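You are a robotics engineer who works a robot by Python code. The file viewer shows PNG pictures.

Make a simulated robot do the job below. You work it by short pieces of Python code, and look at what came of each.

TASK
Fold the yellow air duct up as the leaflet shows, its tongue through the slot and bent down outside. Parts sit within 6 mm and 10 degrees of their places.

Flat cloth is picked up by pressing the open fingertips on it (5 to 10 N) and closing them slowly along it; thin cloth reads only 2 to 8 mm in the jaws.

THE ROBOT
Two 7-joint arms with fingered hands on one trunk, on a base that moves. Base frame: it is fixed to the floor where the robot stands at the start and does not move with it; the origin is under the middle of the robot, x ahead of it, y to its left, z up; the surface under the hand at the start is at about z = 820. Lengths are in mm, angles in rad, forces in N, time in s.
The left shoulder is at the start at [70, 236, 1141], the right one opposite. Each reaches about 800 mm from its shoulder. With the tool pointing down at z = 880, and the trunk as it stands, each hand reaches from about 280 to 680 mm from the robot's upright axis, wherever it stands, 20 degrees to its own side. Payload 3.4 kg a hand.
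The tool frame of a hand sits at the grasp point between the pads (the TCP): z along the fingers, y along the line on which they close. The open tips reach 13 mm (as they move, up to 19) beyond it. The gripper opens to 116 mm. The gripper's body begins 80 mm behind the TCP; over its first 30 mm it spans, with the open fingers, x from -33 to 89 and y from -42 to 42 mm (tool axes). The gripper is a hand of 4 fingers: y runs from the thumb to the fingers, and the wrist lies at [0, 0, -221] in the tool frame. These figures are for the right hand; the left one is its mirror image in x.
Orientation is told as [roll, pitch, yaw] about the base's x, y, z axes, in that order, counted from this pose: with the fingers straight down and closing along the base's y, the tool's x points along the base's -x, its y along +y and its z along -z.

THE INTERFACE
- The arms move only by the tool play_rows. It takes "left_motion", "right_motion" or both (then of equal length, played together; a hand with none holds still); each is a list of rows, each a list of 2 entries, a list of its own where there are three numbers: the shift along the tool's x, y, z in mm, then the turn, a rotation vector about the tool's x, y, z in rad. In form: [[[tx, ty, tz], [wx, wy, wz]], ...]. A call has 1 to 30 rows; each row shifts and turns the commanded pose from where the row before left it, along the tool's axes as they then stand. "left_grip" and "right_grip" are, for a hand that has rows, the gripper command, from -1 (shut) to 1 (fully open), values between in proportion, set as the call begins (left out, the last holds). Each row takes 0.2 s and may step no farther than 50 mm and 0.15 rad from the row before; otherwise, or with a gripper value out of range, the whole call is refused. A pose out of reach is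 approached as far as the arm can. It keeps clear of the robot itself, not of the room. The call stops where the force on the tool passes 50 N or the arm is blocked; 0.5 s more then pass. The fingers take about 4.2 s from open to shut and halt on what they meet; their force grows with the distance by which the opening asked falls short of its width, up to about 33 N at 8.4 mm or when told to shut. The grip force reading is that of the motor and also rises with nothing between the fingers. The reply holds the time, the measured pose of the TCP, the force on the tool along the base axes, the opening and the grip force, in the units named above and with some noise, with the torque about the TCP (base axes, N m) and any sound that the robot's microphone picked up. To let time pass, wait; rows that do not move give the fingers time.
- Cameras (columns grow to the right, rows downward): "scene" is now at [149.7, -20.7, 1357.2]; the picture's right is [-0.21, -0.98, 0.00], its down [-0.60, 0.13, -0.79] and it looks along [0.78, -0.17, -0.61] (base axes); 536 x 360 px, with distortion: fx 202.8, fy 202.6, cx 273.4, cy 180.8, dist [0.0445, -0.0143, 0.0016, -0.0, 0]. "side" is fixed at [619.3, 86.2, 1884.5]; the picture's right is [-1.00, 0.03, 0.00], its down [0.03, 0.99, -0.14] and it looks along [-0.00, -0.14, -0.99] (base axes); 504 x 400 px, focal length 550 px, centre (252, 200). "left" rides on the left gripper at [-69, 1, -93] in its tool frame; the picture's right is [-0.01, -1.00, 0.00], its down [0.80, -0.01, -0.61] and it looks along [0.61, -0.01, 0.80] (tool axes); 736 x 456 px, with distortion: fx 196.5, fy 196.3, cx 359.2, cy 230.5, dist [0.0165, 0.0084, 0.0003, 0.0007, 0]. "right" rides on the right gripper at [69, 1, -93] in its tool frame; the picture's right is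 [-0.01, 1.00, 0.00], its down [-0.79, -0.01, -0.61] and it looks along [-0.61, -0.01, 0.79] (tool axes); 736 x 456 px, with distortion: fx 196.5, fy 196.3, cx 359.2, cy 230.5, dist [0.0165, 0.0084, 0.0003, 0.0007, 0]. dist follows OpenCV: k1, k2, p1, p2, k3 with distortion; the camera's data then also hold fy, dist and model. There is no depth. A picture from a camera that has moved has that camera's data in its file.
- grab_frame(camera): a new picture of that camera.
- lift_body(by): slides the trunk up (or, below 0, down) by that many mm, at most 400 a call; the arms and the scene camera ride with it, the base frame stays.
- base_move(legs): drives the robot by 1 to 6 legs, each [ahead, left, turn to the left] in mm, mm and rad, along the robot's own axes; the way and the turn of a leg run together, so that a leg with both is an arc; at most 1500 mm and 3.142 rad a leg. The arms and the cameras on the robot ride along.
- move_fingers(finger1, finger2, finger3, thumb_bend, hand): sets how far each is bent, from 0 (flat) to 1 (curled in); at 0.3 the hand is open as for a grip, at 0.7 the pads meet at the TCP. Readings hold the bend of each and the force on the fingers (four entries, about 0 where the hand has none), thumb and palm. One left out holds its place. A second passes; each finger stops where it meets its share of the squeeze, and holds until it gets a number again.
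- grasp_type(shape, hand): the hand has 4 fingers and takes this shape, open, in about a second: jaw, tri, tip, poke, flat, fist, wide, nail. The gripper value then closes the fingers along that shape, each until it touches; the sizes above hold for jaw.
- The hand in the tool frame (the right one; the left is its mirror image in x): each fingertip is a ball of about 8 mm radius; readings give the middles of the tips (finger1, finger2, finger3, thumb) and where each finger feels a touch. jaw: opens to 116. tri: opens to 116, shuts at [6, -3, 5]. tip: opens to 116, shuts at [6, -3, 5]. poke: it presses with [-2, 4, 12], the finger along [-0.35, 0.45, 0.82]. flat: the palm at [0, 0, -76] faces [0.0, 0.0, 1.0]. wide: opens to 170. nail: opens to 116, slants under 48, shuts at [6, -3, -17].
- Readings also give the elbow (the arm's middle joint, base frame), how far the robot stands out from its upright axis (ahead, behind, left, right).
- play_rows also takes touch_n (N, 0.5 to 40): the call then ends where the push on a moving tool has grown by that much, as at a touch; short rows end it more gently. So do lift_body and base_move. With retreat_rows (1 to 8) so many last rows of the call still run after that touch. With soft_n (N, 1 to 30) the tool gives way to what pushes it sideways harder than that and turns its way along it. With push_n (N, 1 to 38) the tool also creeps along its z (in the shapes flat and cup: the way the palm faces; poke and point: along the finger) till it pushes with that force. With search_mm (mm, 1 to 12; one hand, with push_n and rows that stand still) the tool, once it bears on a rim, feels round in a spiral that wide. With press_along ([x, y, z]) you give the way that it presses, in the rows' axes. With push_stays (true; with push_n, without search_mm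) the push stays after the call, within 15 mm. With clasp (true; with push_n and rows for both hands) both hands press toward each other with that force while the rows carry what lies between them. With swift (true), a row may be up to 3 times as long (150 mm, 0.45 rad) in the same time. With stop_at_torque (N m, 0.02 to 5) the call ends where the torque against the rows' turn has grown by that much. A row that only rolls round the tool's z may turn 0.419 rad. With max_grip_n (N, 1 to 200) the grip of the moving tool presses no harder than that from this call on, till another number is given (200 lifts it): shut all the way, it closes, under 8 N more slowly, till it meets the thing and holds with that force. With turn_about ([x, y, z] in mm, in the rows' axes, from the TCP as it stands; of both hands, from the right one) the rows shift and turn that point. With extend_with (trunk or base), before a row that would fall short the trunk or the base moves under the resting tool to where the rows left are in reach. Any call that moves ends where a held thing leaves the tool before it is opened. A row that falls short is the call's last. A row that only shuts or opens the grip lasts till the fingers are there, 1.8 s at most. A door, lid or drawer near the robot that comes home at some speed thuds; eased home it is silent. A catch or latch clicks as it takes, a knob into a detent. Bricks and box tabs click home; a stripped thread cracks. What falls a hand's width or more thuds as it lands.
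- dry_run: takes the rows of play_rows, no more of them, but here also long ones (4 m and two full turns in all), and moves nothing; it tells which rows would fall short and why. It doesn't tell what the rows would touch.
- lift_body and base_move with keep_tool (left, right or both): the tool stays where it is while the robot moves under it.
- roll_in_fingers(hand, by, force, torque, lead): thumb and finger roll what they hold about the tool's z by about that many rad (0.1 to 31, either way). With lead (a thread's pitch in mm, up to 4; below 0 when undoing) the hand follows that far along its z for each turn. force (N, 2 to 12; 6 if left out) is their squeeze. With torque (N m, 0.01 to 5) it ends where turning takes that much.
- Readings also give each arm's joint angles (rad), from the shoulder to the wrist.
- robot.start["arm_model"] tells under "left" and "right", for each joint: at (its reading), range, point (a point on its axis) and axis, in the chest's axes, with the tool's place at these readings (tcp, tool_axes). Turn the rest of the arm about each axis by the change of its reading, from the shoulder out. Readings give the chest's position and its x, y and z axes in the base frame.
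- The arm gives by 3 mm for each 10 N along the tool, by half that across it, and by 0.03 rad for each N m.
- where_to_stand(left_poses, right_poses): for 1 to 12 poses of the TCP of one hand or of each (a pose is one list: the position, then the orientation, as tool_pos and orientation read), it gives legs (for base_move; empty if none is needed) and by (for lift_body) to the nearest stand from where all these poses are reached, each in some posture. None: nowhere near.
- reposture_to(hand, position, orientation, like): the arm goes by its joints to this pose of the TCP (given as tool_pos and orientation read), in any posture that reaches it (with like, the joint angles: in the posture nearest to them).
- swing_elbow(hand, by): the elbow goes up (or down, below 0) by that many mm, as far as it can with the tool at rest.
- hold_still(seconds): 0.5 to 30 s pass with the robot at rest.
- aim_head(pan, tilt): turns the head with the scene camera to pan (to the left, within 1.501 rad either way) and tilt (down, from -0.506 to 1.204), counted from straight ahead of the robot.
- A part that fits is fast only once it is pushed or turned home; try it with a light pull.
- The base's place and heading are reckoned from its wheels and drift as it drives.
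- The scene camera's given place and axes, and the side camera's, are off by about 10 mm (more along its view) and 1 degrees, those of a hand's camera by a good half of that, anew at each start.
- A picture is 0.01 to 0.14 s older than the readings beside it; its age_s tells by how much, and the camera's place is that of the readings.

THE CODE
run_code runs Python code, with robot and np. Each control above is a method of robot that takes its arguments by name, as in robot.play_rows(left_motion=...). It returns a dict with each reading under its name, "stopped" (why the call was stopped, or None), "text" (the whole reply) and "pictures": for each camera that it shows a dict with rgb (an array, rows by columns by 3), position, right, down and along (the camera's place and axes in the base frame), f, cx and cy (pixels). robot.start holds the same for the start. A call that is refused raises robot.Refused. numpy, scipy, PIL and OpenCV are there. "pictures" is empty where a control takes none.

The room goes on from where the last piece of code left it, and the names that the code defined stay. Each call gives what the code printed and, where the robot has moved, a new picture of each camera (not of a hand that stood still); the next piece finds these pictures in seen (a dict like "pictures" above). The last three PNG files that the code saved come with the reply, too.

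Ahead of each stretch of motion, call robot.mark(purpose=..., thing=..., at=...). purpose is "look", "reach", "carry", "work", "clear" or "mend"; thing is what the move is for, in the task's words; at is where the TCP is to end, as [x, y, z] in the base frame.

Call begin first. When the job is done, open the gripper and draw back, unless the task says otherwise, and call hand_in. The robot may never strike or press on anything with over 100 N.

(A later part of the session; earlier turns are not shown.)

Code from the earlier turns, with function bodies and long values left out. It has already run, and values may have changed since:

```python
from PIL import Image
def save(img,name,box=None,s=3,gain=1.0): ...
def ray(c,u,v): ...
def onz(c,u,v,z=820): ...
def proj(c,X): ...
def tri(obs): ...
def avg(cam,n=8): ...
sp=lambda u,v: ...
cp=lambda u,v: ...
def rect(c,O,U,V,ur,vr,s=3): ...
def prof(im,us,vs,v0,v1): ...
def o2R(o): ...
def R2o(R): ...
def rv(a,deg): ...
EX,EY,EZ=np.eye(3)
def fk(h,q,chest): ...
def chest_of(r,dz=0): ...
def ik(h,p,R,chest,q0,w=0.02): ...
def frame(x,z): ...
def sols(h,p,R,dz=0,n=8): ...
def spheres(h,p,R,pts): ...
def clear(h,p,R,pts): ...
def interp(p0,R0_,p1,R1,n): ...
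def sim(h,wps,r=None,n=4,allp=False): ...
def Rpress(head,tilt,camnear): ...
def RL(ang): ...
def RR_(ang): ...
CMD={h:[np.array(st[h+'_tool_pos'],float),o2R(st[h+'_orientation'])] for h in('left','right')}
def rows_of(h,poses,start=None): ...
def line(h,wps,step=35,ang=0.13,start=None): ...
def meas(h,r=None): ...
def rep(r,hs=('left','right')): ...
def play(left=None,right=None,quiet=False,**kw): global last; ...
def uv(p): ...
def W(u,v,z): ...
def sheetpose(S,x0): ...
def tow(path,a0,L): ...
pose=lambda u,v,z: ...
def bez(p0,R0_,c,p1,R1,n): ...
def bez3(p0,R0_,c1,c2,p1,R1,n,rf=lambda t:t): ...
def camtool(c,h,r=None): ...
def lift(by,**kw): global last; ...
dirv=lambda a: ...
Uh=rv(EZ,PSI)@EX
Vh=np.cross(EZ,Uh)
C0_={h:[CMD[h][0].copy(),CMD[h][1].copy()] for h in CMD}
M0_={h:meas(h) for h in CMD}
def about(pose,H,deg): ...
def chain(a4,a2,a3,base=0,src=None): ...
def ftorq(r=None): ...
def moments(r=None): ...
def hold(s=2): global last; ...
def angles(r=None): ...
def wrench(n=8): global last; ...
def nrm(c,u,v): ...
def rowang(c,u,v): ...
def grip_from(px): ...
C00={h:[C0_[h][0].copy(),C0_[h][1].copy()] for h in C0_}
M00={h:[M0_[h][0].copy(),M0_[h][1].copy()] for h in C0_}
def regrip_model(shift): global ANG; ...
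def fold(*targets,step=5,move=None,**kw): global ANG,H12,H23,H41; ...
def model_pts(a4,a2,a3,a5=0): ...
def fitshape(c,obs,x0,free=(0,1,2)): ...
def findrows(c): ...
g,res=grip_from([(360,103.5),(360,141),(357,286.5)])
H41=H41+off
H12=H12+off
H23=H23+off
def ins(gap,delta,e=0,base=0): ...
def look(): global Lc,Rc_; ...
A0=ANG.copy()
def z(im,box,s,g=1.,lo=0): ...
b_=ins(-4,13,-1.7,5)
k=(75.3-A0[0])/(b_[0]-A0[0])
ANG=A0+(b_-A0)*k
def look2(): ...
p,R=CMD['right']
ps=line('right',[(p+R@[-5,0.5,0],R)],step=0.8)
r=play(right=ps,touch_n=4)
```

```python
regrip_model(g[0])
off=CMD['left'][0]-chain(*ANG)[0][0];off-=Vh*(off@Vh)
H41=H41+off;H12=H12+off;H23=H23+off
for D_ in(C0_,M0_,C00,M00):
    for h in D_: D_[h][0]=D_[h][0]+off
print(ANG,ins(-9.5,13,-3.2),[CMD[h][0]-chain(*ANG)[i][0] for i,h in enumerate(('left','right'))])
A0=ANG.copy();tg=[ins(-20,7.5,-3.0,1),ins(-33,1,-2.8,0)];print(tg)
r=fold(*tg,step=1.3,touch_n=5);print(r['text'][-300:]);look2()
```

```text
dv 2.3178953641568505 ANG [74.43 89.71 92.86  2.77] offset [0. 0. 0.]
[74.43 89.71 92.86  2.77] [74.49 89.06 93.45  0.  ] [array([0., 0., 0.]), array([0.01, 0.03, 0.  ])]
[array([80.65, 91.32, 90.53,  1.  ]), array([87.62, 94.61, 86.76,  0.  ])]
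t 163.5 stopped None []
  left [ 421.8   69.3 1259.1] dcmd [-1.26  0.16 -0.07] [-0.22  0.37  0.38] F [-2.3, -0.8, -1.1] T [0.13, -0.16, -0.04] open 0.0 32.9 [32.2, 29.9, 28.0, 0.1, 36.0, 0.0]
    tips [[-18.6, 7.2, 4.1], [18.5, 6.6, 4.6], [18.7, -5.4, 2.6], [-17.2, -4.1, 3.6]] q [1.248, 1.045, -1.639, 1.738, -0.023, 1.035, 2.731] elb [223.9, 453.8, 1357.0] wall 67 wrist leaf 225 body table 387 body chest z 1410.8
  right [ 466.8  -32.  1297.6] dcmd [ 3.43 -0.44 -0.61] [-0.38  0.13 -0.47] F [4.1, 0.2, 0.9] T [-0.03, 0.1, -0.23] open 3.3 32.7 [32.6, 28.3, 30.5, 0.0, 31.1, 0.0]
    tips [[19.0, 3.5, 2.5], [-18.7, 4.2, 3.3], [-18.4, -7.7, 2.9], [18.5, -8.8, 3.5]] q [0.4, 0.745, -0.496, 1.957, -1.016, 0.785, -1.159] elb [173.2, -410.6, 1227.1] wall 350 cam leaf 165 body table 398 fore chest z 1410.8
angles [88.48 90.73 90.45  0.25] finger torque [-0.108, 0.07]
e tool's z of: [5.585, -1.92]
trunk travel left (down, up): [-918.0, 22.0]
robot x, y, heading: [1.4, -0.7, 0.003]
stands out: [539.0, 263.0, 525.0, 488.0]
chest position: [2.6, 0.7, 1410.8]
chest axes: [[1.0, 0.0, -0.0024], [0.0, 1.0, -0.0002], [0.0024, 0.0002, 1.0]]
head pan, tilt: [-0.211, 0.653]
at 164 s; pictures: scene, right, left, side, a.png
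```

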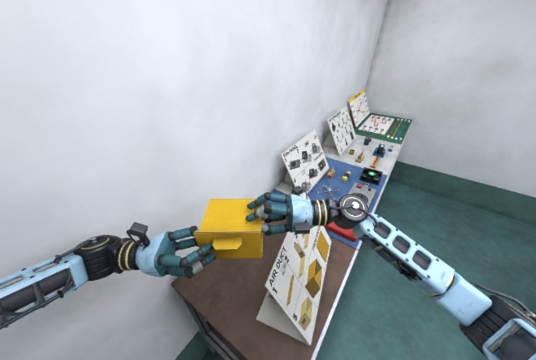

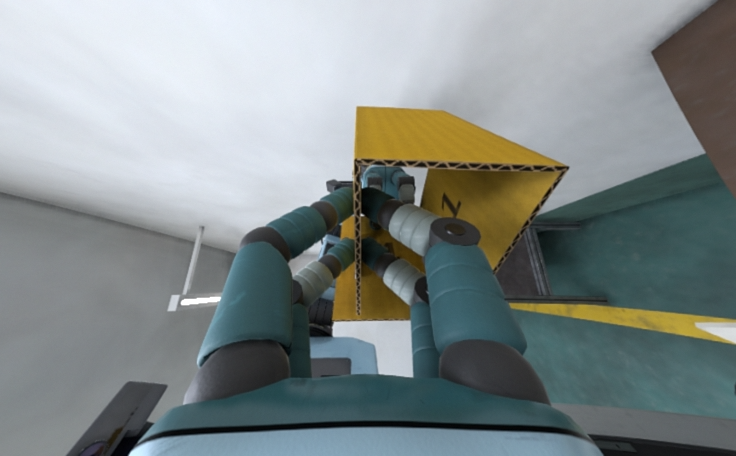

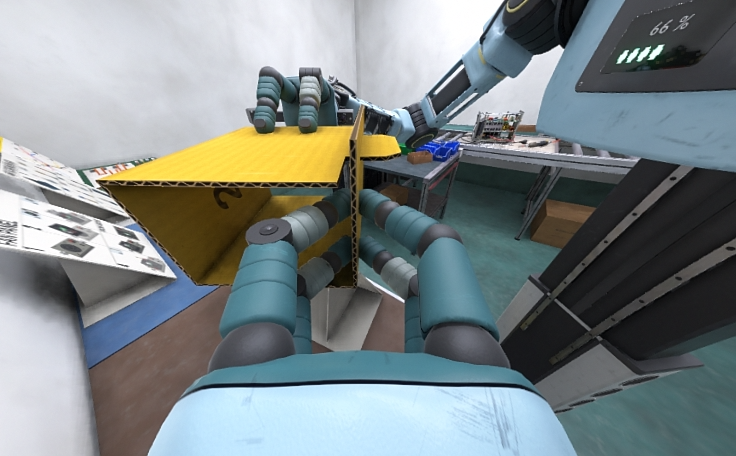

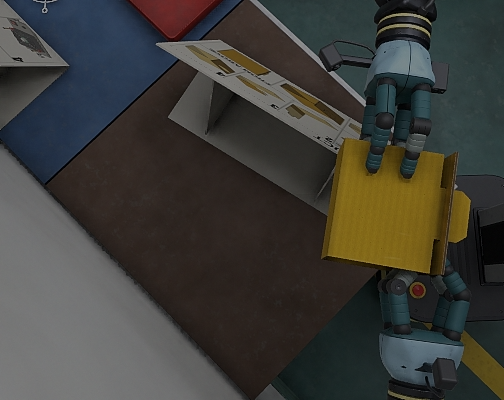

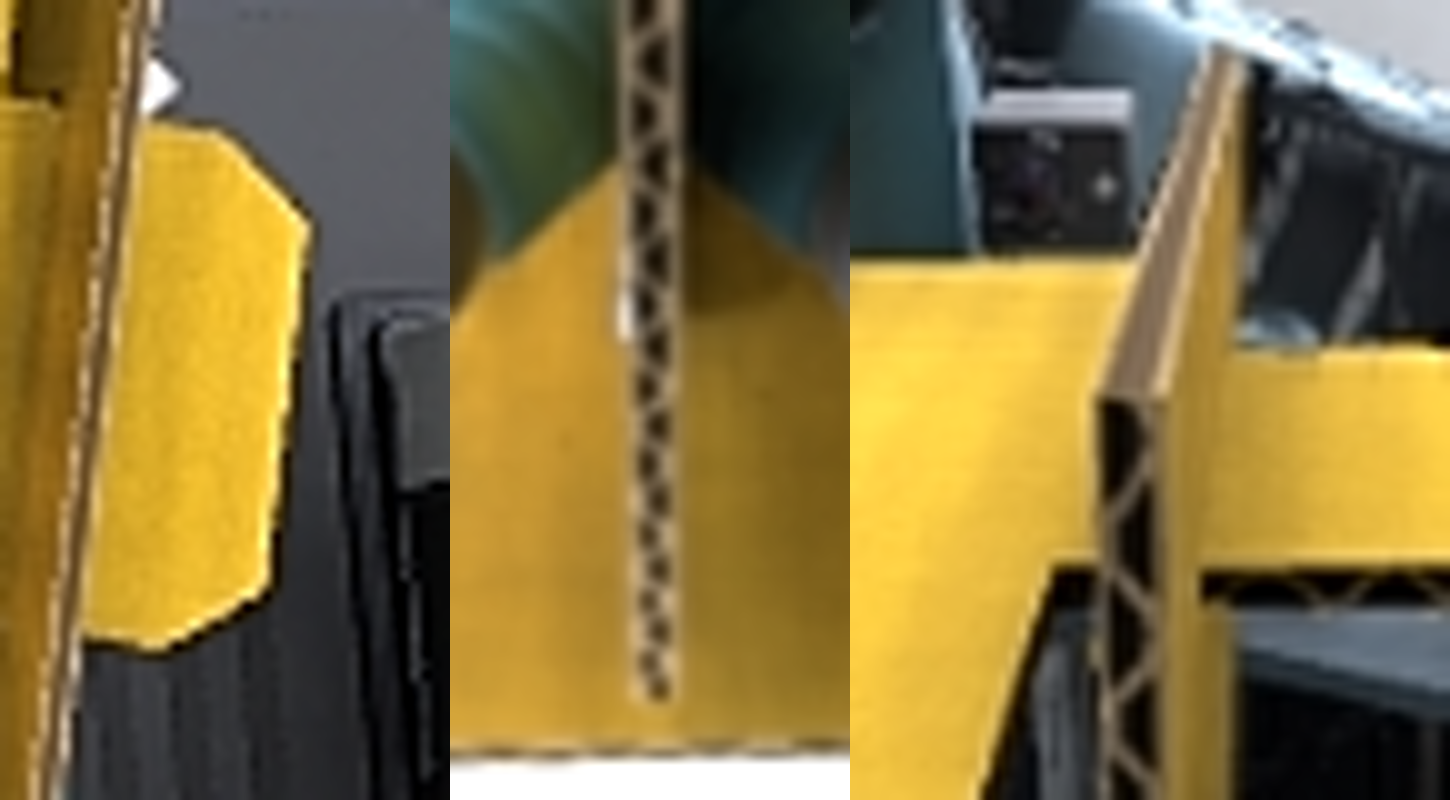

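```python
p,R=CMD['right']
ps=line('right',[(p+R@[0.3,-1.6,0],R),(p+R@[-4.0,-1.8,0],R)],step=0.7)
r=play(right=ps,touch_n=5);rep(r,['left']);print(r['text'][-250:]);look2()
```

```text
t 166.0 stopped None ['heard: click']
  right [ 462.   -31.6 1299.7] dcmd [ 2.61 -0.74 -0.21] [-0.28 -0.3  -0.87] F [5.3, 0.9, 0.5] T [-0.04, -0.12, -0.42] open 3.2 33.1 [29.8, 30.7, 28.2, 0.0, 33.2, 0.0]
    tips [[19.0, 3.5, 2.5], [-19.5, 3.5, 4.7], [-18.4, -7.7, 2.9], [17.2, -7.5, 3.7]] q [0.384, 0.757, -0.49, 1.984, -1.021, 0.768, -1.155] elb [170.8, -411.7, 1226.0] wall 354 cam leaf 168 body table 400 fore chest z 1410.8
t 166.0 stopped None ['heard: click']
  left [ 420.5   69.  1260.1] dcmd [-2.56 -0.14  0.93] [-0.08  0.5   0.04] F [-4.8, 0.2, -2.2] T [0.2, -0.09, -0.1] open 0.0 33.4 [33.0, 28.8, 30.7, 0.0, 36.1, 0.0]
    tips [[-18.6, 7.2, 4.1], [18.5, 6.6, 4.6], [18.7, -5.4, 2.6], [-17.2, -4.1, 3.6]] q [1.251, 1.045, -1.641, 1.738, -0.026, 1.04, 2.738] elb [220.9, 458.3, 1359.8] wall 66 wrist leaf 226 body table 388 body chest z 1410.8
18.0, 22.0]
robot x, y, heading: [1.4, -0.7, 0.003]
stands out: [534.0, 263.0, 525.0, 491.0]
chest position: [2.7, 0.7, 1410.8]
chest axes: [[1.0, 0.0, -0.0025], [0.0, 1.0, -0.0002], [0.0025, 0.0002, 1.0]]
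head pan, tilt: [-0.211, 0.653]
heard: click
at 166 s; pictures: scene, right, side, a.png
```

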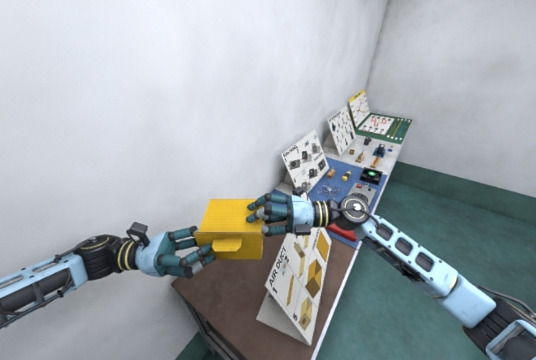

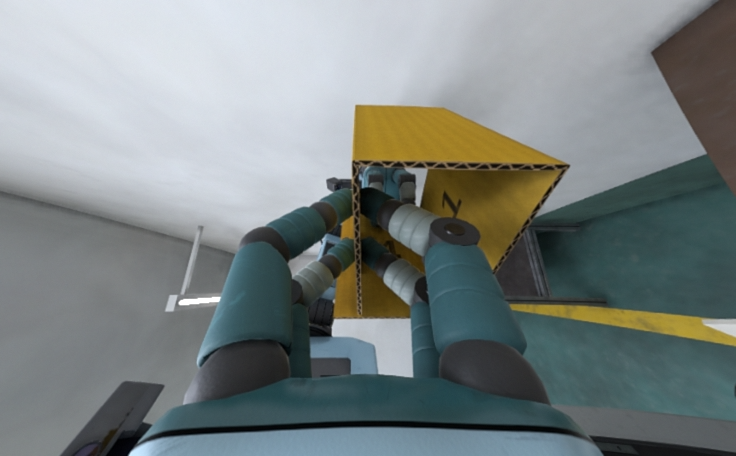

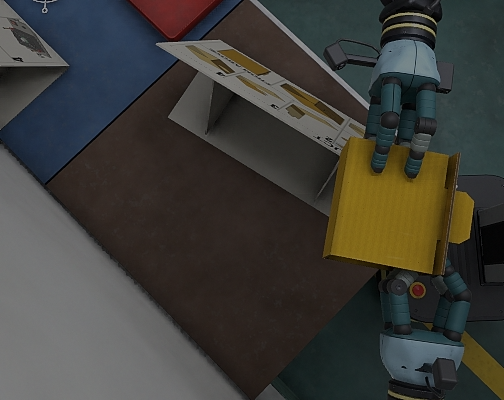

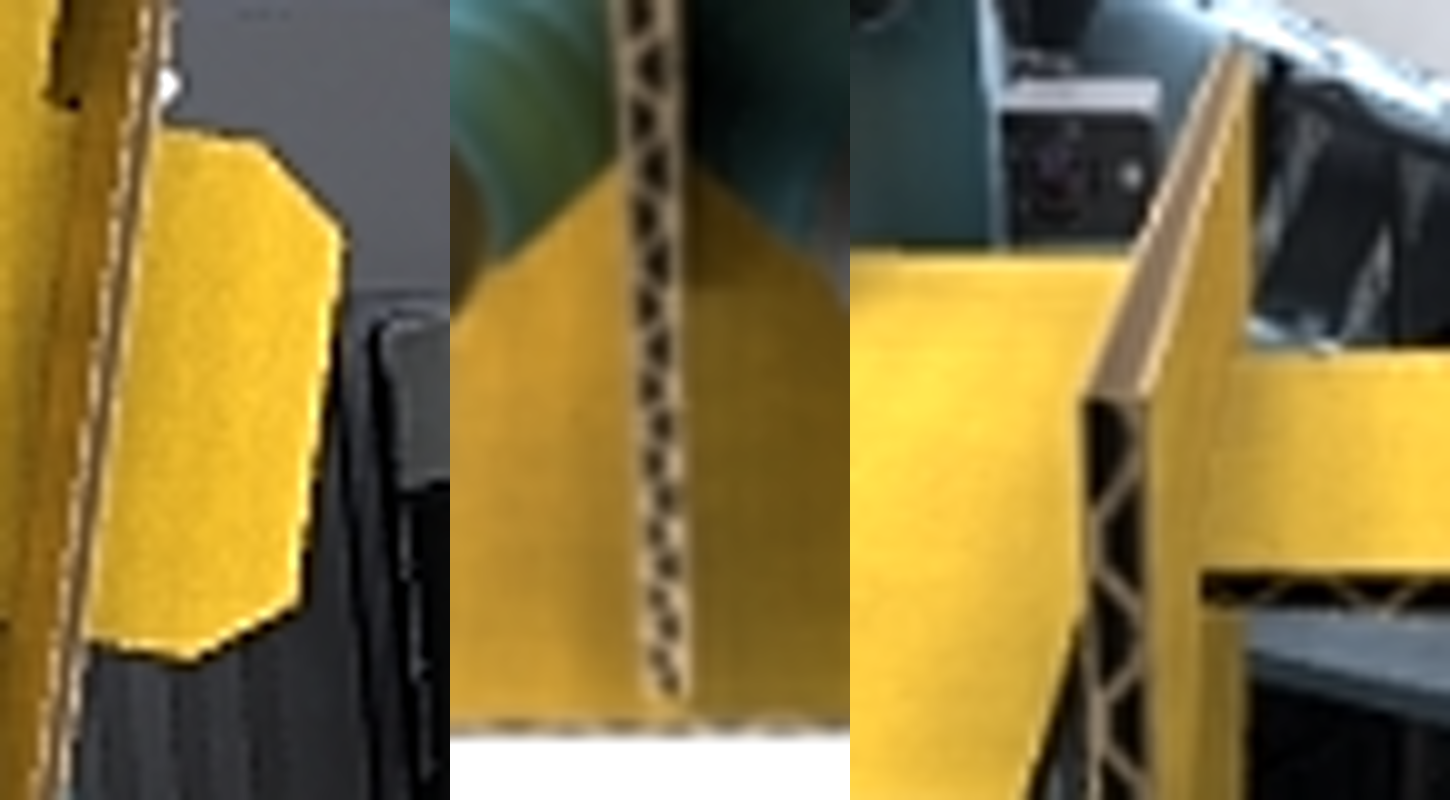

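```python
p,R=CMD['right']
r=play(right=line('right',[(p+R@[6,0,0],R)],step=1.2));rep(r,['left']);look2()
Lx=avg('left',8);save(Lx['rgb'],'b.png',(80,80,440,320),3.5,1.2)
```

```text
t 167.5 stopped None []
  right [ 467.   -31.7 1298.9] dcmd [ 1.71  0.2  -1.15] [-0.36 -0.11 -0.18] F [0.0, 2.2, 0.9] T [-0.06, 0.04, -0.05] open 3.2 33.0 [29.9, 30.6, 30.8, 0.0, 30.3, 0.1]
    tips [[19.0, 3.5, 2.5], [-19.5, 3.5, 4.7], [-18.4, -7.7, 2.9], [17.2, -7.5, 3.7]] q [0.407, 0.74, -0.497, 1.95, -1.016, 0.794, -1.161] elb [176.0, -409.9, 1226.5] wall 349 cam leaf 166 body table 398 fore chest z 1410.8
t 167.5 stopped None []
  left [ 422.8   69.  1260. ] dcmd [-0.26 -0.14  0.83] [0.04 0.64 0.38] F [0.8, -2.5, -1.5] T [0.25, 0.05, 0.03] open 0.0 32.8 [34.8, 29.4, 29.8, 0.0, 33.6, 0.1]
    tips [[-19.3, 7.7, 4.6], [18.5, 6.6, 4.6], [18.7, -5.4, 2.6], [-17.2, -4.1, 3.6]] q [1.253, 1.044, -1.641, 1.738, -0.026, 1.033, 2.742] elb [220.9, 458.3, 1359.8] wall 66 wrist leaf 226 body table 388 body chest z 1410.8
at 168 s; pictures: scene, right, side, a.png, b.png
```

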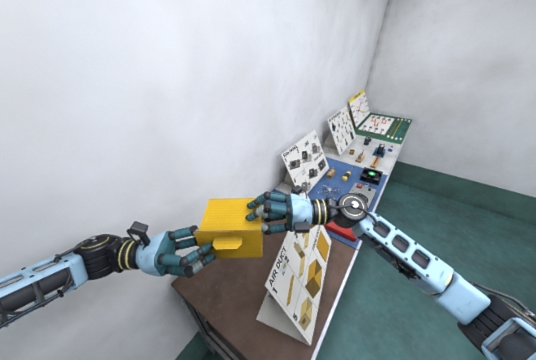

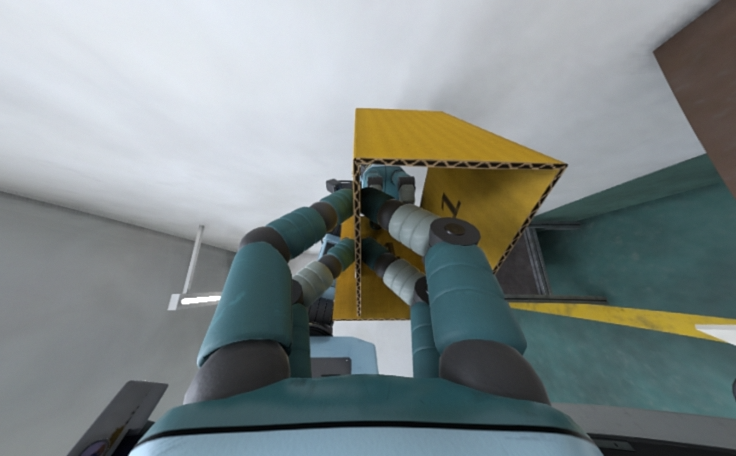

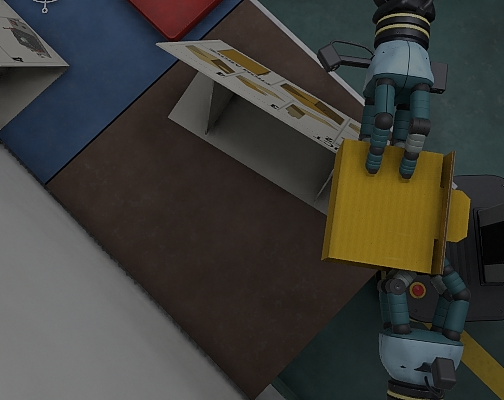

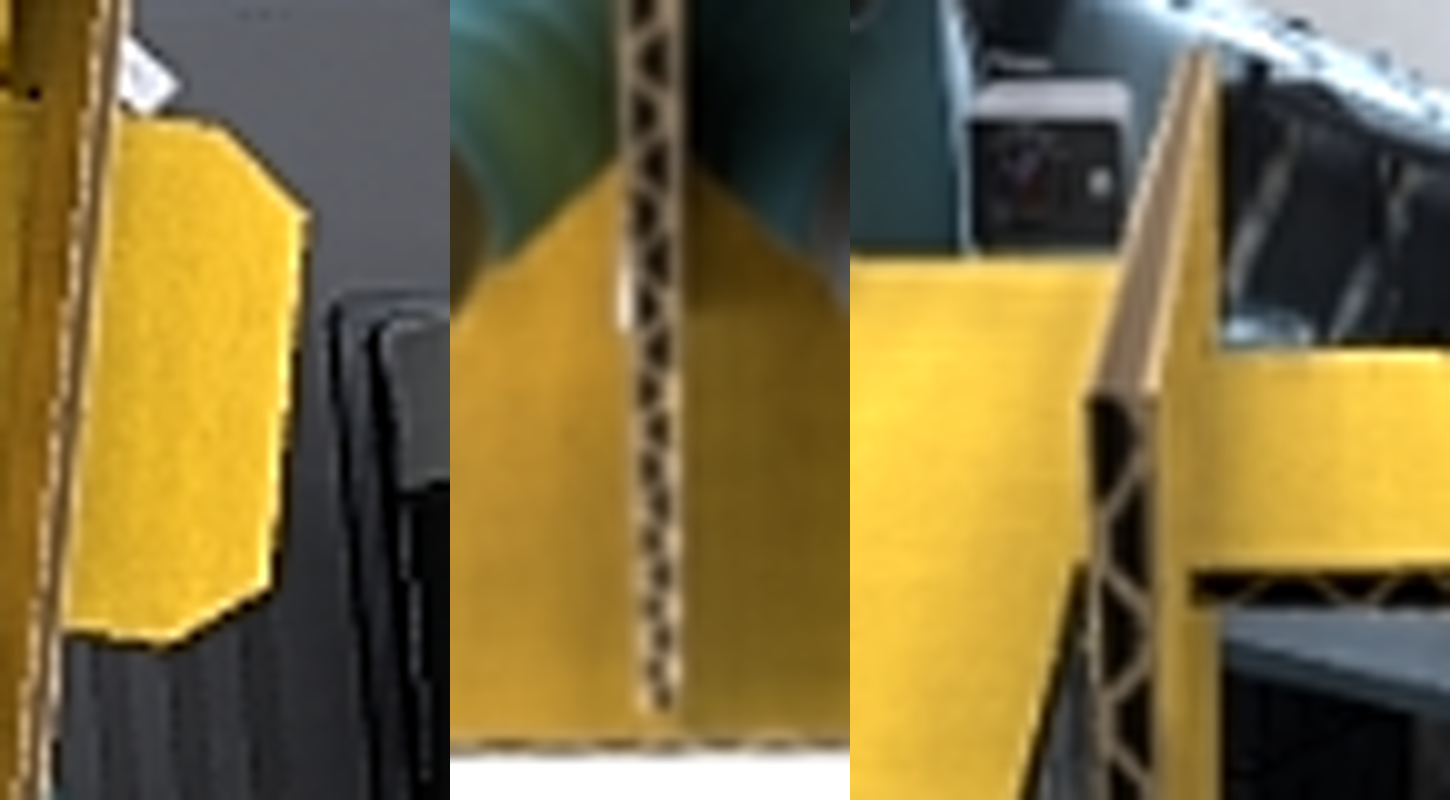

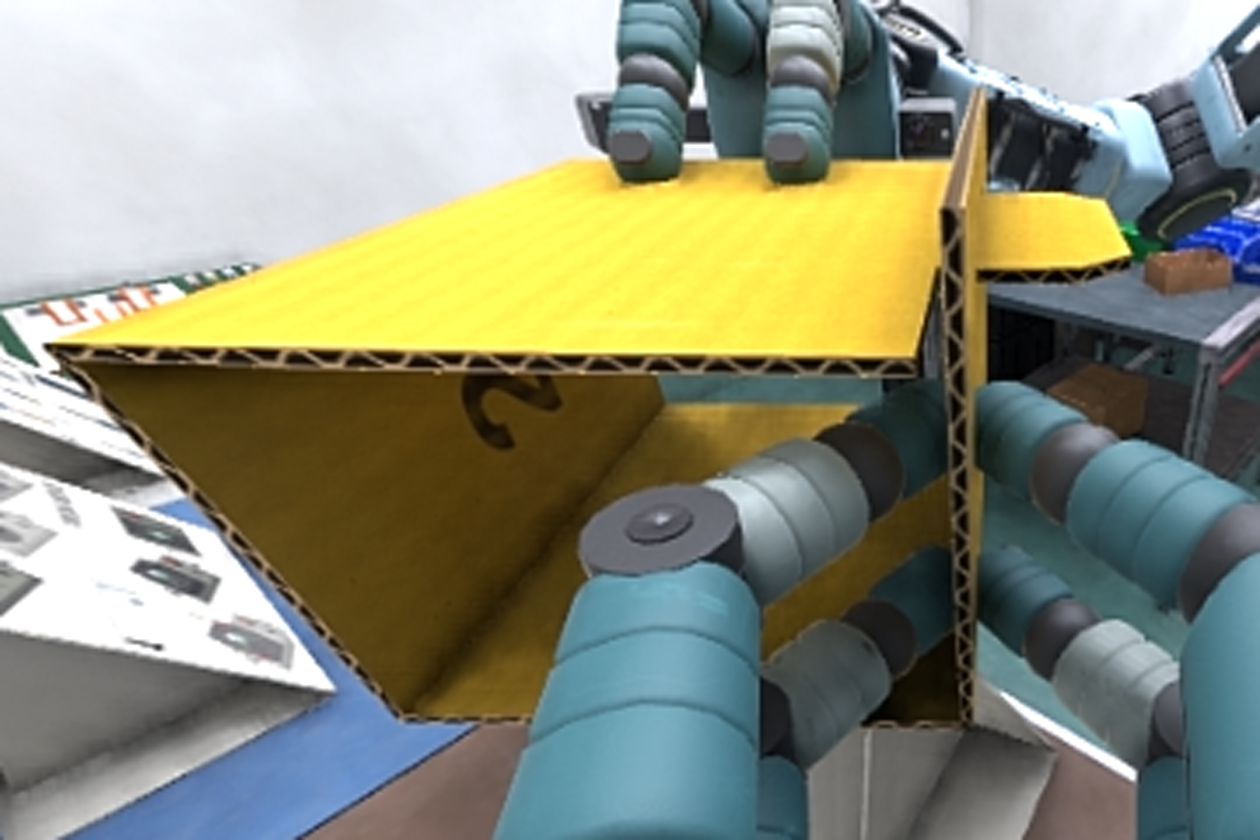

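```python
p,R=CMD['right']
ps=line('right',[(p+R@[3,0,0.8],R)],step=1.0)
r=play(right=ps+[ps[-1]]*3);rep(r,['left']);print(r.get('left_mean force'),r.get('right_mean force'));look2()
```

```text
t 169.1 stopped None []
  right [ 470.8  -31.5 1298.3] dcmd [ 2.42  0.13 -1.83] [0.02 0.06 0.11] F [-2.2, 2.4, 0.7] T [-0.05, 0.12, 0.04] open 3.3 32.7 [30.7, 30.4, 32.1, 0.0, 28.7, 0.0]
    tips [[19.0, 3.5, 2.5], [-19.5, 3.7, 3.1], [-18.4, -7.7, 2.9], [17.2, -7.5, 3.7]] q [0.417, 0.728, -0.501, 1.93, -1.009, 0.806, -1.166] elb [180.6, -406.6, 1227.1] wall 346 cam leaf 165 body table 396 fore chest z 1410.8
t 169.1 stopped None []
  left [ 422.9   69.4 1259.1] dcmd [-0.16  0.26 -0.07] [-0.13  0.58  0.49] F [3.0, -3.1, 1.0] T [0.14, 0.03, 0.09] open 0.0 32.7 [34.8, 30.5, 28.2, 0.0, 33.9, 0.1]
    tips [[-19.3, 7.7, 4.6], [18.5, 6.6, 4.6], [18.7, -5.4, 2.6], [-17.2, -4.1, 3.6]] q [1.25, 1.042, -1.639, 1.735, -0.023, 1.033, 2.737] elb [226.3, 458.3, 1356.0] wall 66 wrist leaf 226 body table 387 body chest z 1410.8
[2.4, -2.42, -0.15] [-1.94, 2.78, -0.3]
at 169 s; pictures: scene, right, left, side, a.png
```

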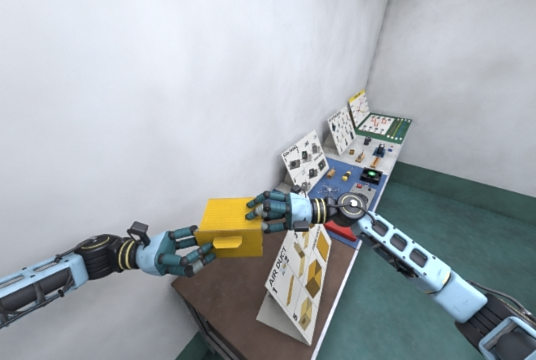

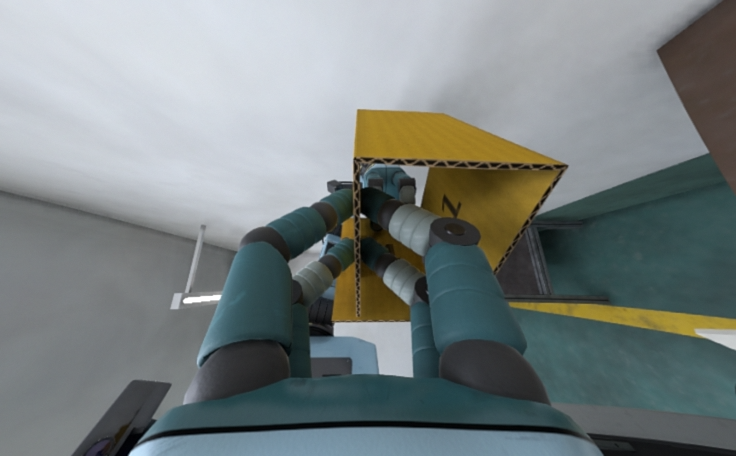

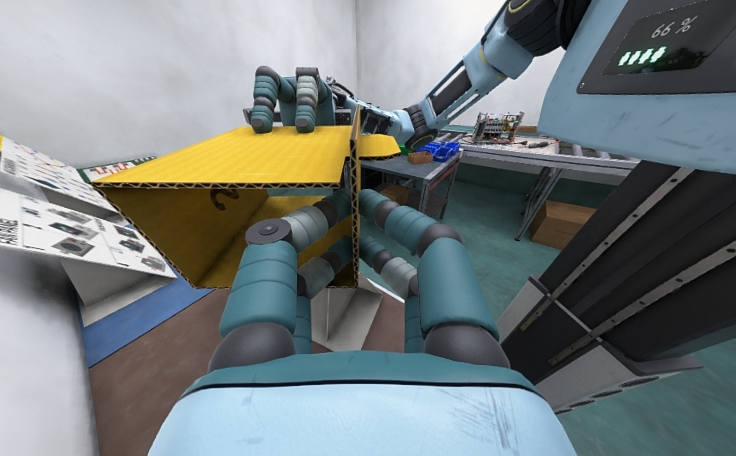

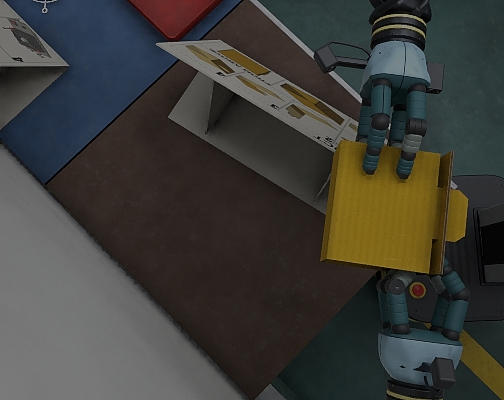

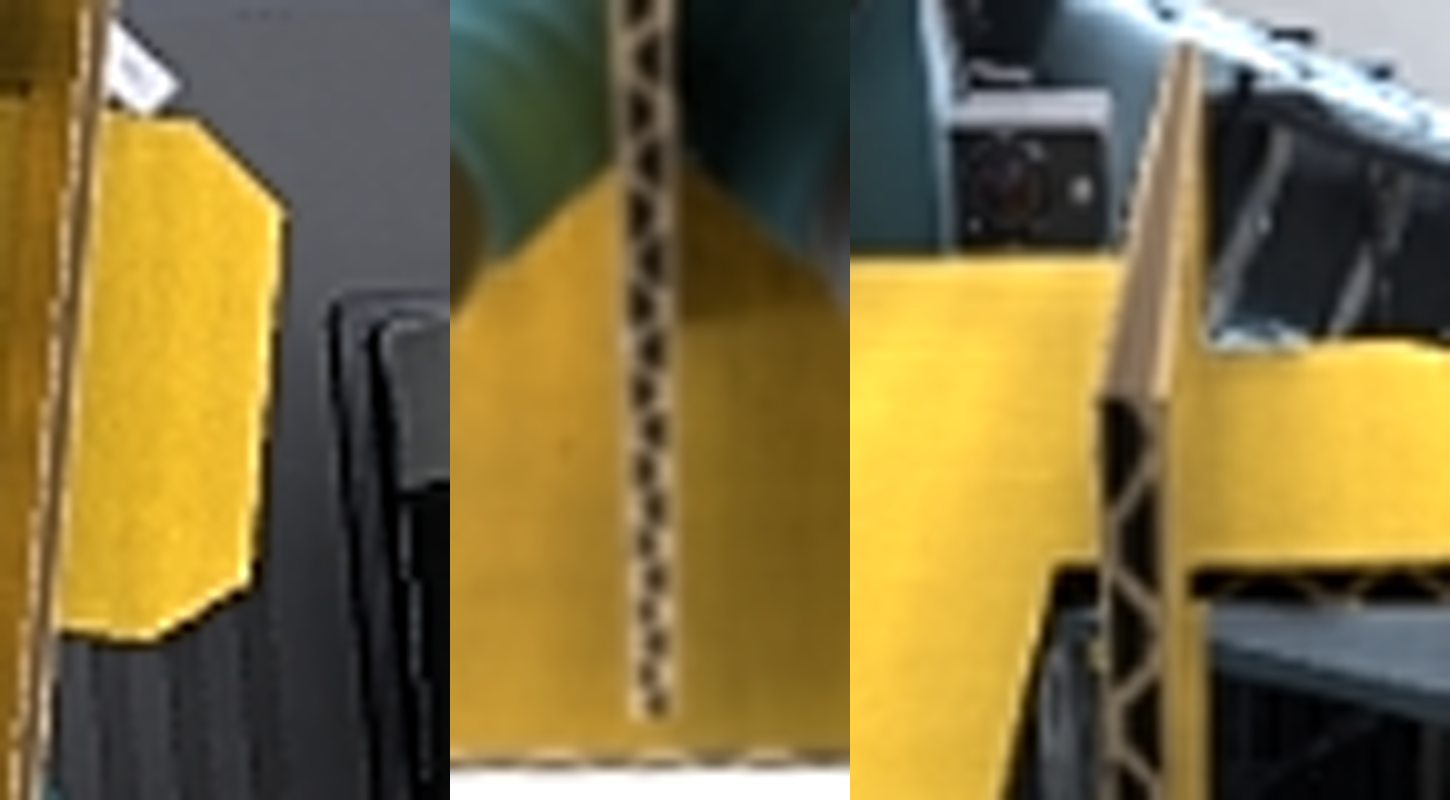

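```python
p,R=CMD['right']
r=play(right=line('right',[(p+R@[-8,0,0.8],R)],step=2));rep(r,['left'])
robot.mark(purpose='clear',thing='air duct lid',at=(CMD['right'][0]-42*Vh).tolist())
p,R=CMD['right']
r=play(right=[(p+R@[1,0,0],R),(p+R@[2.5,0,0],R)]+[(p+R@[4,0,0],R)]*3,right_grip=-0.15);rep(r,['left']);look2()
Lx=avg('left',8);save(Lx['rgb'],'b.png',(80,80,440,320),3.5,1.2)
```

```text
t 170.5 stopped None []
  right [ 466.   -30.6 1298.6] dcmd [ 5.35 -1.15 -1.33] [-0.13 -0.09 -0.58] F [2.2, -1.6, 0.0] T [-0.08, -0.07, -0.24] open 3.6 32.9 [29.8, 31.4, 29.2, 0.0, 32.3, 0.0]
    tips [[19.0, 3.5, 2.5], [-19.1, 4.3, 4.4], [-18.4, -7.7, 2.9], [17.2, -7.5, 3.7]] q [0.394, 0.745, -0.494, 1.967, -1.018, 0.778, -1.159] elb [174.0, -409.7, 1227.6] wall 350 cam leaf 166 body table 398 fore chest z 1410.8
t 170.5 stopped None []
  left [ 420.4   69.3 1259.1] dcmd [-2.66  0.16 -0.07] [-0.18  0.54  0.21] F [-3.5, 2.1, -0.9] T [0.14, -0.05, -0.03] open 0.0 33.1 [34.0, 28.9, 30.0, 0.0, 36.7, 0.0]
    tips [[-19.3, 7.2, 4.3], [18.5, 6.6, 4.6], [18.7, -5.4, 2.6], [-17.2, -4.1, 3.6]] q [1.248, 1.045, -1.641, 1.735, -0.024, 1.042, 2.735] elb [223.4, 458.6, 1361.1] wall 66 wrist leaf 225 body table 387 body chest z 1410.8
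t 172.5 stopped None []
  right [ 466.3  -29.8 1300.2] dcmd [1.71 0.35 0.17] [ 0.11 -0.08 -0.06] F [-0.5, -1.2, -0.9] T [0.05, 0.01, 0.0] open 49.5 0.1 [0.2, 0.0, 0.0, 0.0, 0.0, 0.0]
    tips [[18.6, 33.5, 4.8], [-18.6, 32.8, 3.1], [-18.9, -33.0, 4.8], [17.4, -32.1, 4.0]] q [0.405, 0.737, -0.496, 1.951, -1.011, 0.796, -1.162] elb [178.4, -408.2, 1227.2] wall 348 cam leaf 167 body table 398 fore chest z 1410.8
t 172.5 stopped None []
  left [ 422.1   69.9 1259. ] dcmd [-0.96  0.76 -0.17] [-0.37  0.5   0.38] F [-0.4, 0.0, -0.2] T [0.01, 0.01, 0.02] open 0.0 33.0 [35.7, 28.3, 27.6, 0.0, 36.2, 0.0]
    tips [[-19.3, 7.2, 4.3], [18.5, 6.6, 4.6], [19.2, -5.8, 3.9], [-17.2, -4.1, 3.6]] q [1.248, 1.044, -1.639, 1.733, -0.021, 1.04, 2.735] elb [223.4, 458.6, 1361.1] wall 65 wrist leaf 226 body table 386 body chest z 1410.8
at 173 s; pictures: scene, right, left, side, a.png, b.png
```

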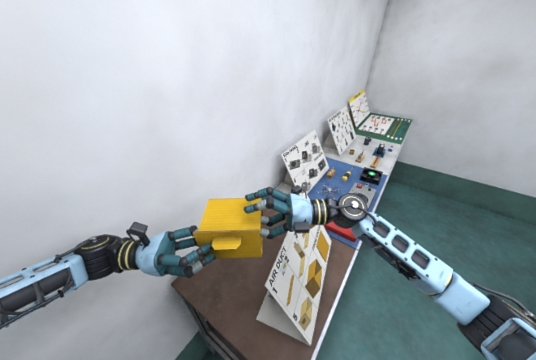

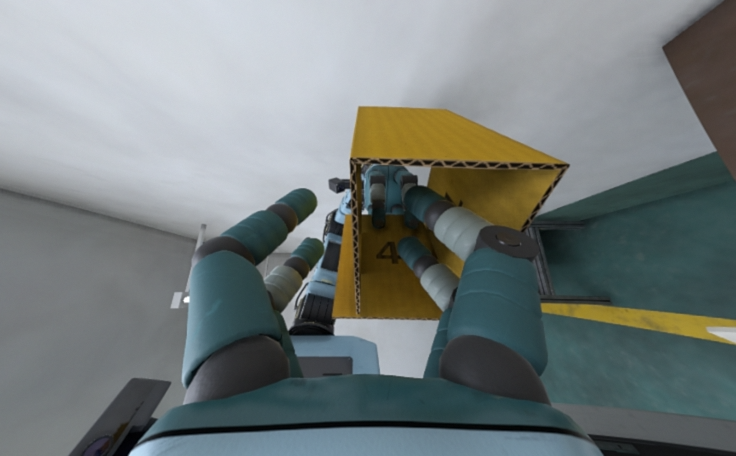

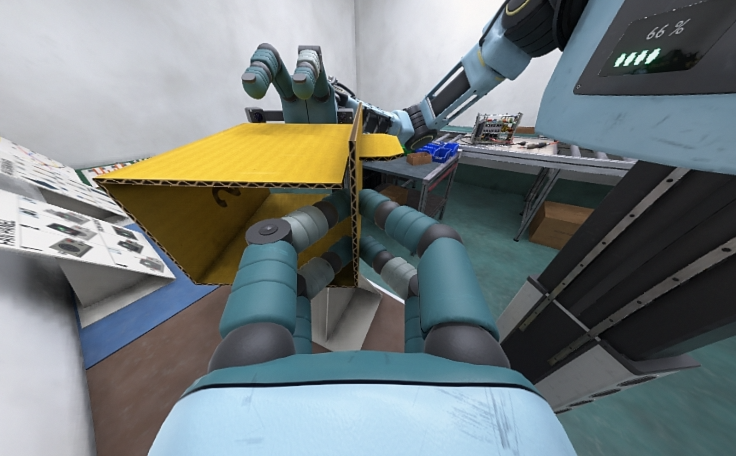

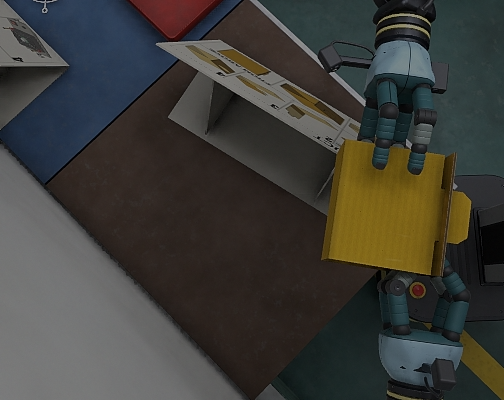

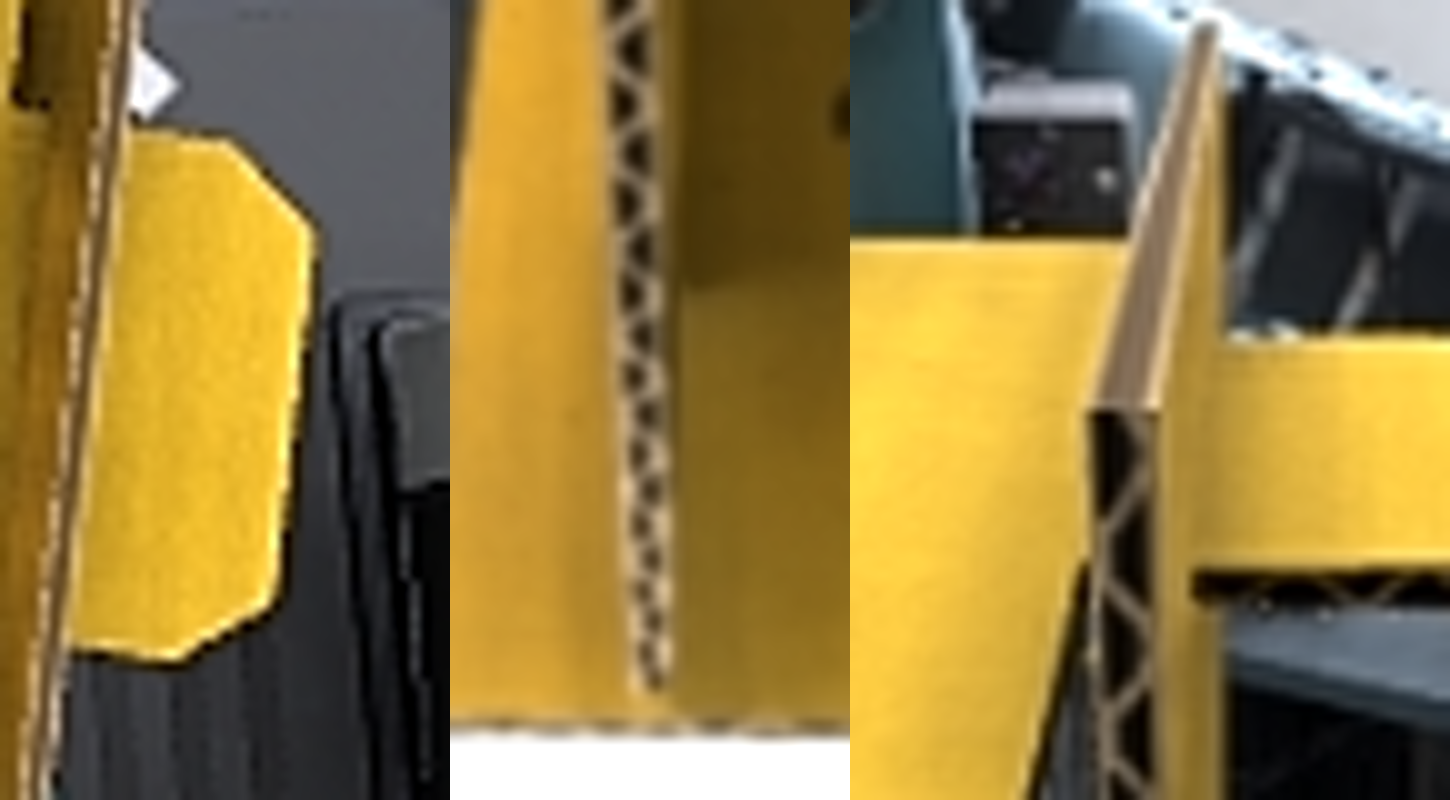

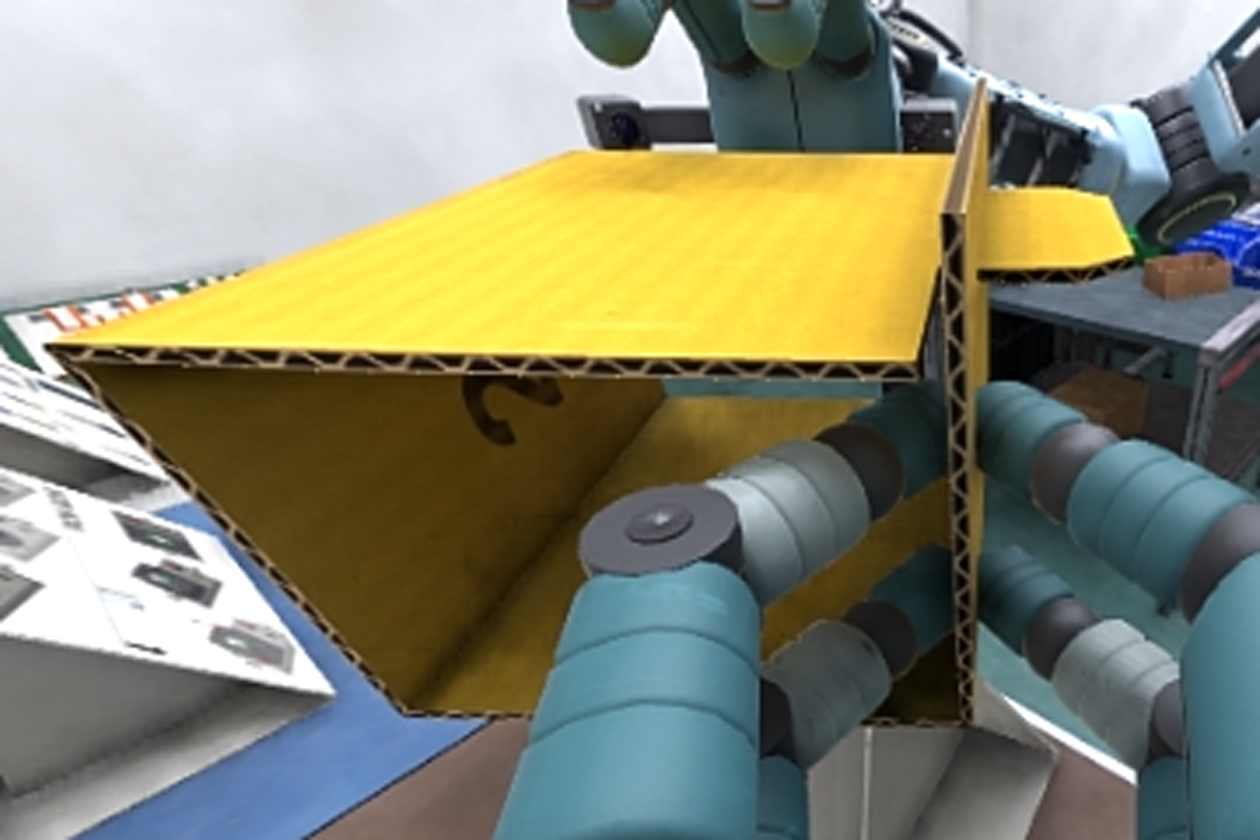

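```python
TH=np.array([412,25.3,1299.5]);Rt=rv(EZ,-12)@CMD['right'][1];tb=np.array([18,-32.5,4.3])
def ball(out,down,v=10): return (TH-out*Uh-down*EZ+v*Vh-Rt@tb,Rt)
def arc(th,rho=18,off=9.3,v=10):
    c,s=np.cos(np.radians(th)),np.sin(np.radians(th));return ball(rho*c+off*s,rho*s-off*c,v)
p,R=CMD['right'];pe=ball(18,-16)[0]
w1=p-38*Vh
ps=line('right',[(w1,R)],step=13)
ps+=bez3(w1,R,w1-28*Vh-8*Uh,pe-165*Vh-28*Uh+[0,0,12],pe-50*Vh-8*Uh+[0,0,4],Rt,9)
ps+=line('right',[(pe,Rt)],step=13,start=ps[-1])
dd=[]
for p_,R_ in ps[2:]:
    ds=[]
    for t_,rad in(([19,33,5],9),([-19,33,5],9),([19,-33,5],9),([-19,-33,5],9),([19,50,-30],13),([19,-50,-30],13),([75,0,-92],16),([25,0,-85],12)):
        X=p_+R_@t_-TH;ds.append(np.linalg.norm([max(-X@Uh,X@Uh-116,0),max(abs(X@Vh)-65.3,0),max(X[2]-19,-77-X[2],0)])-rad)
    dd.append(round(min(ds)))
print(dd)
txt=robot.dry_run(right_motion=rows_of('right',ps+[arc(45),arc(90)]))['text'];print(txt)
if min(dd)>=4 and txt.startswith('every'):
    robot.mark(purpose='reach',thing='tongue of the air duct',at=pe.tolist())
    r=play(right=ps)
    Lx=avg('left',6);save(Lx['rgb'],'b.png',(260,70,480,290),5,1.2)
```

```text
[4, 14, 23, 30, 35, 38, 33, 25, 17, 14, 12, 10, 8, 6]
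every row is in reach
right fingertips at the last pose, as now bent (base frame): [[410.0, 36.0, 1215.0], [374.0, 49.0, 1214.0], [373.0, 50.0, 1280.0], [407.0, 36.0, 1280.0]]
t 176.3 stopped None []
  right [ 380.6   41.2 1281.2] dcmd [ 2.21  0.52 -1.38] [0.09 0.21 0.02] F [0.9, 0.1, -0.4] T [0.02, 0.0, 0.0] open 49.5 0.1 [0.0, 0.0, 0.0, 0.0, 0.0, 0.0]
    tips [[18.6, 33.5, 4.8], [-18.6, 32.8, 3.1], [-18.9, -33.0, 4.8], [17.4, -32.1, 4.0]] q [0.229, 0.785, -0.742, 2.381, -2.016, 0.314, -0.367] elb [138.6, -416.9, 1211.4] wall 384 cam leaf 154 body table 392 fore chest z 1410.5
at 176 s; pictures: scene, right, side, b.png
```

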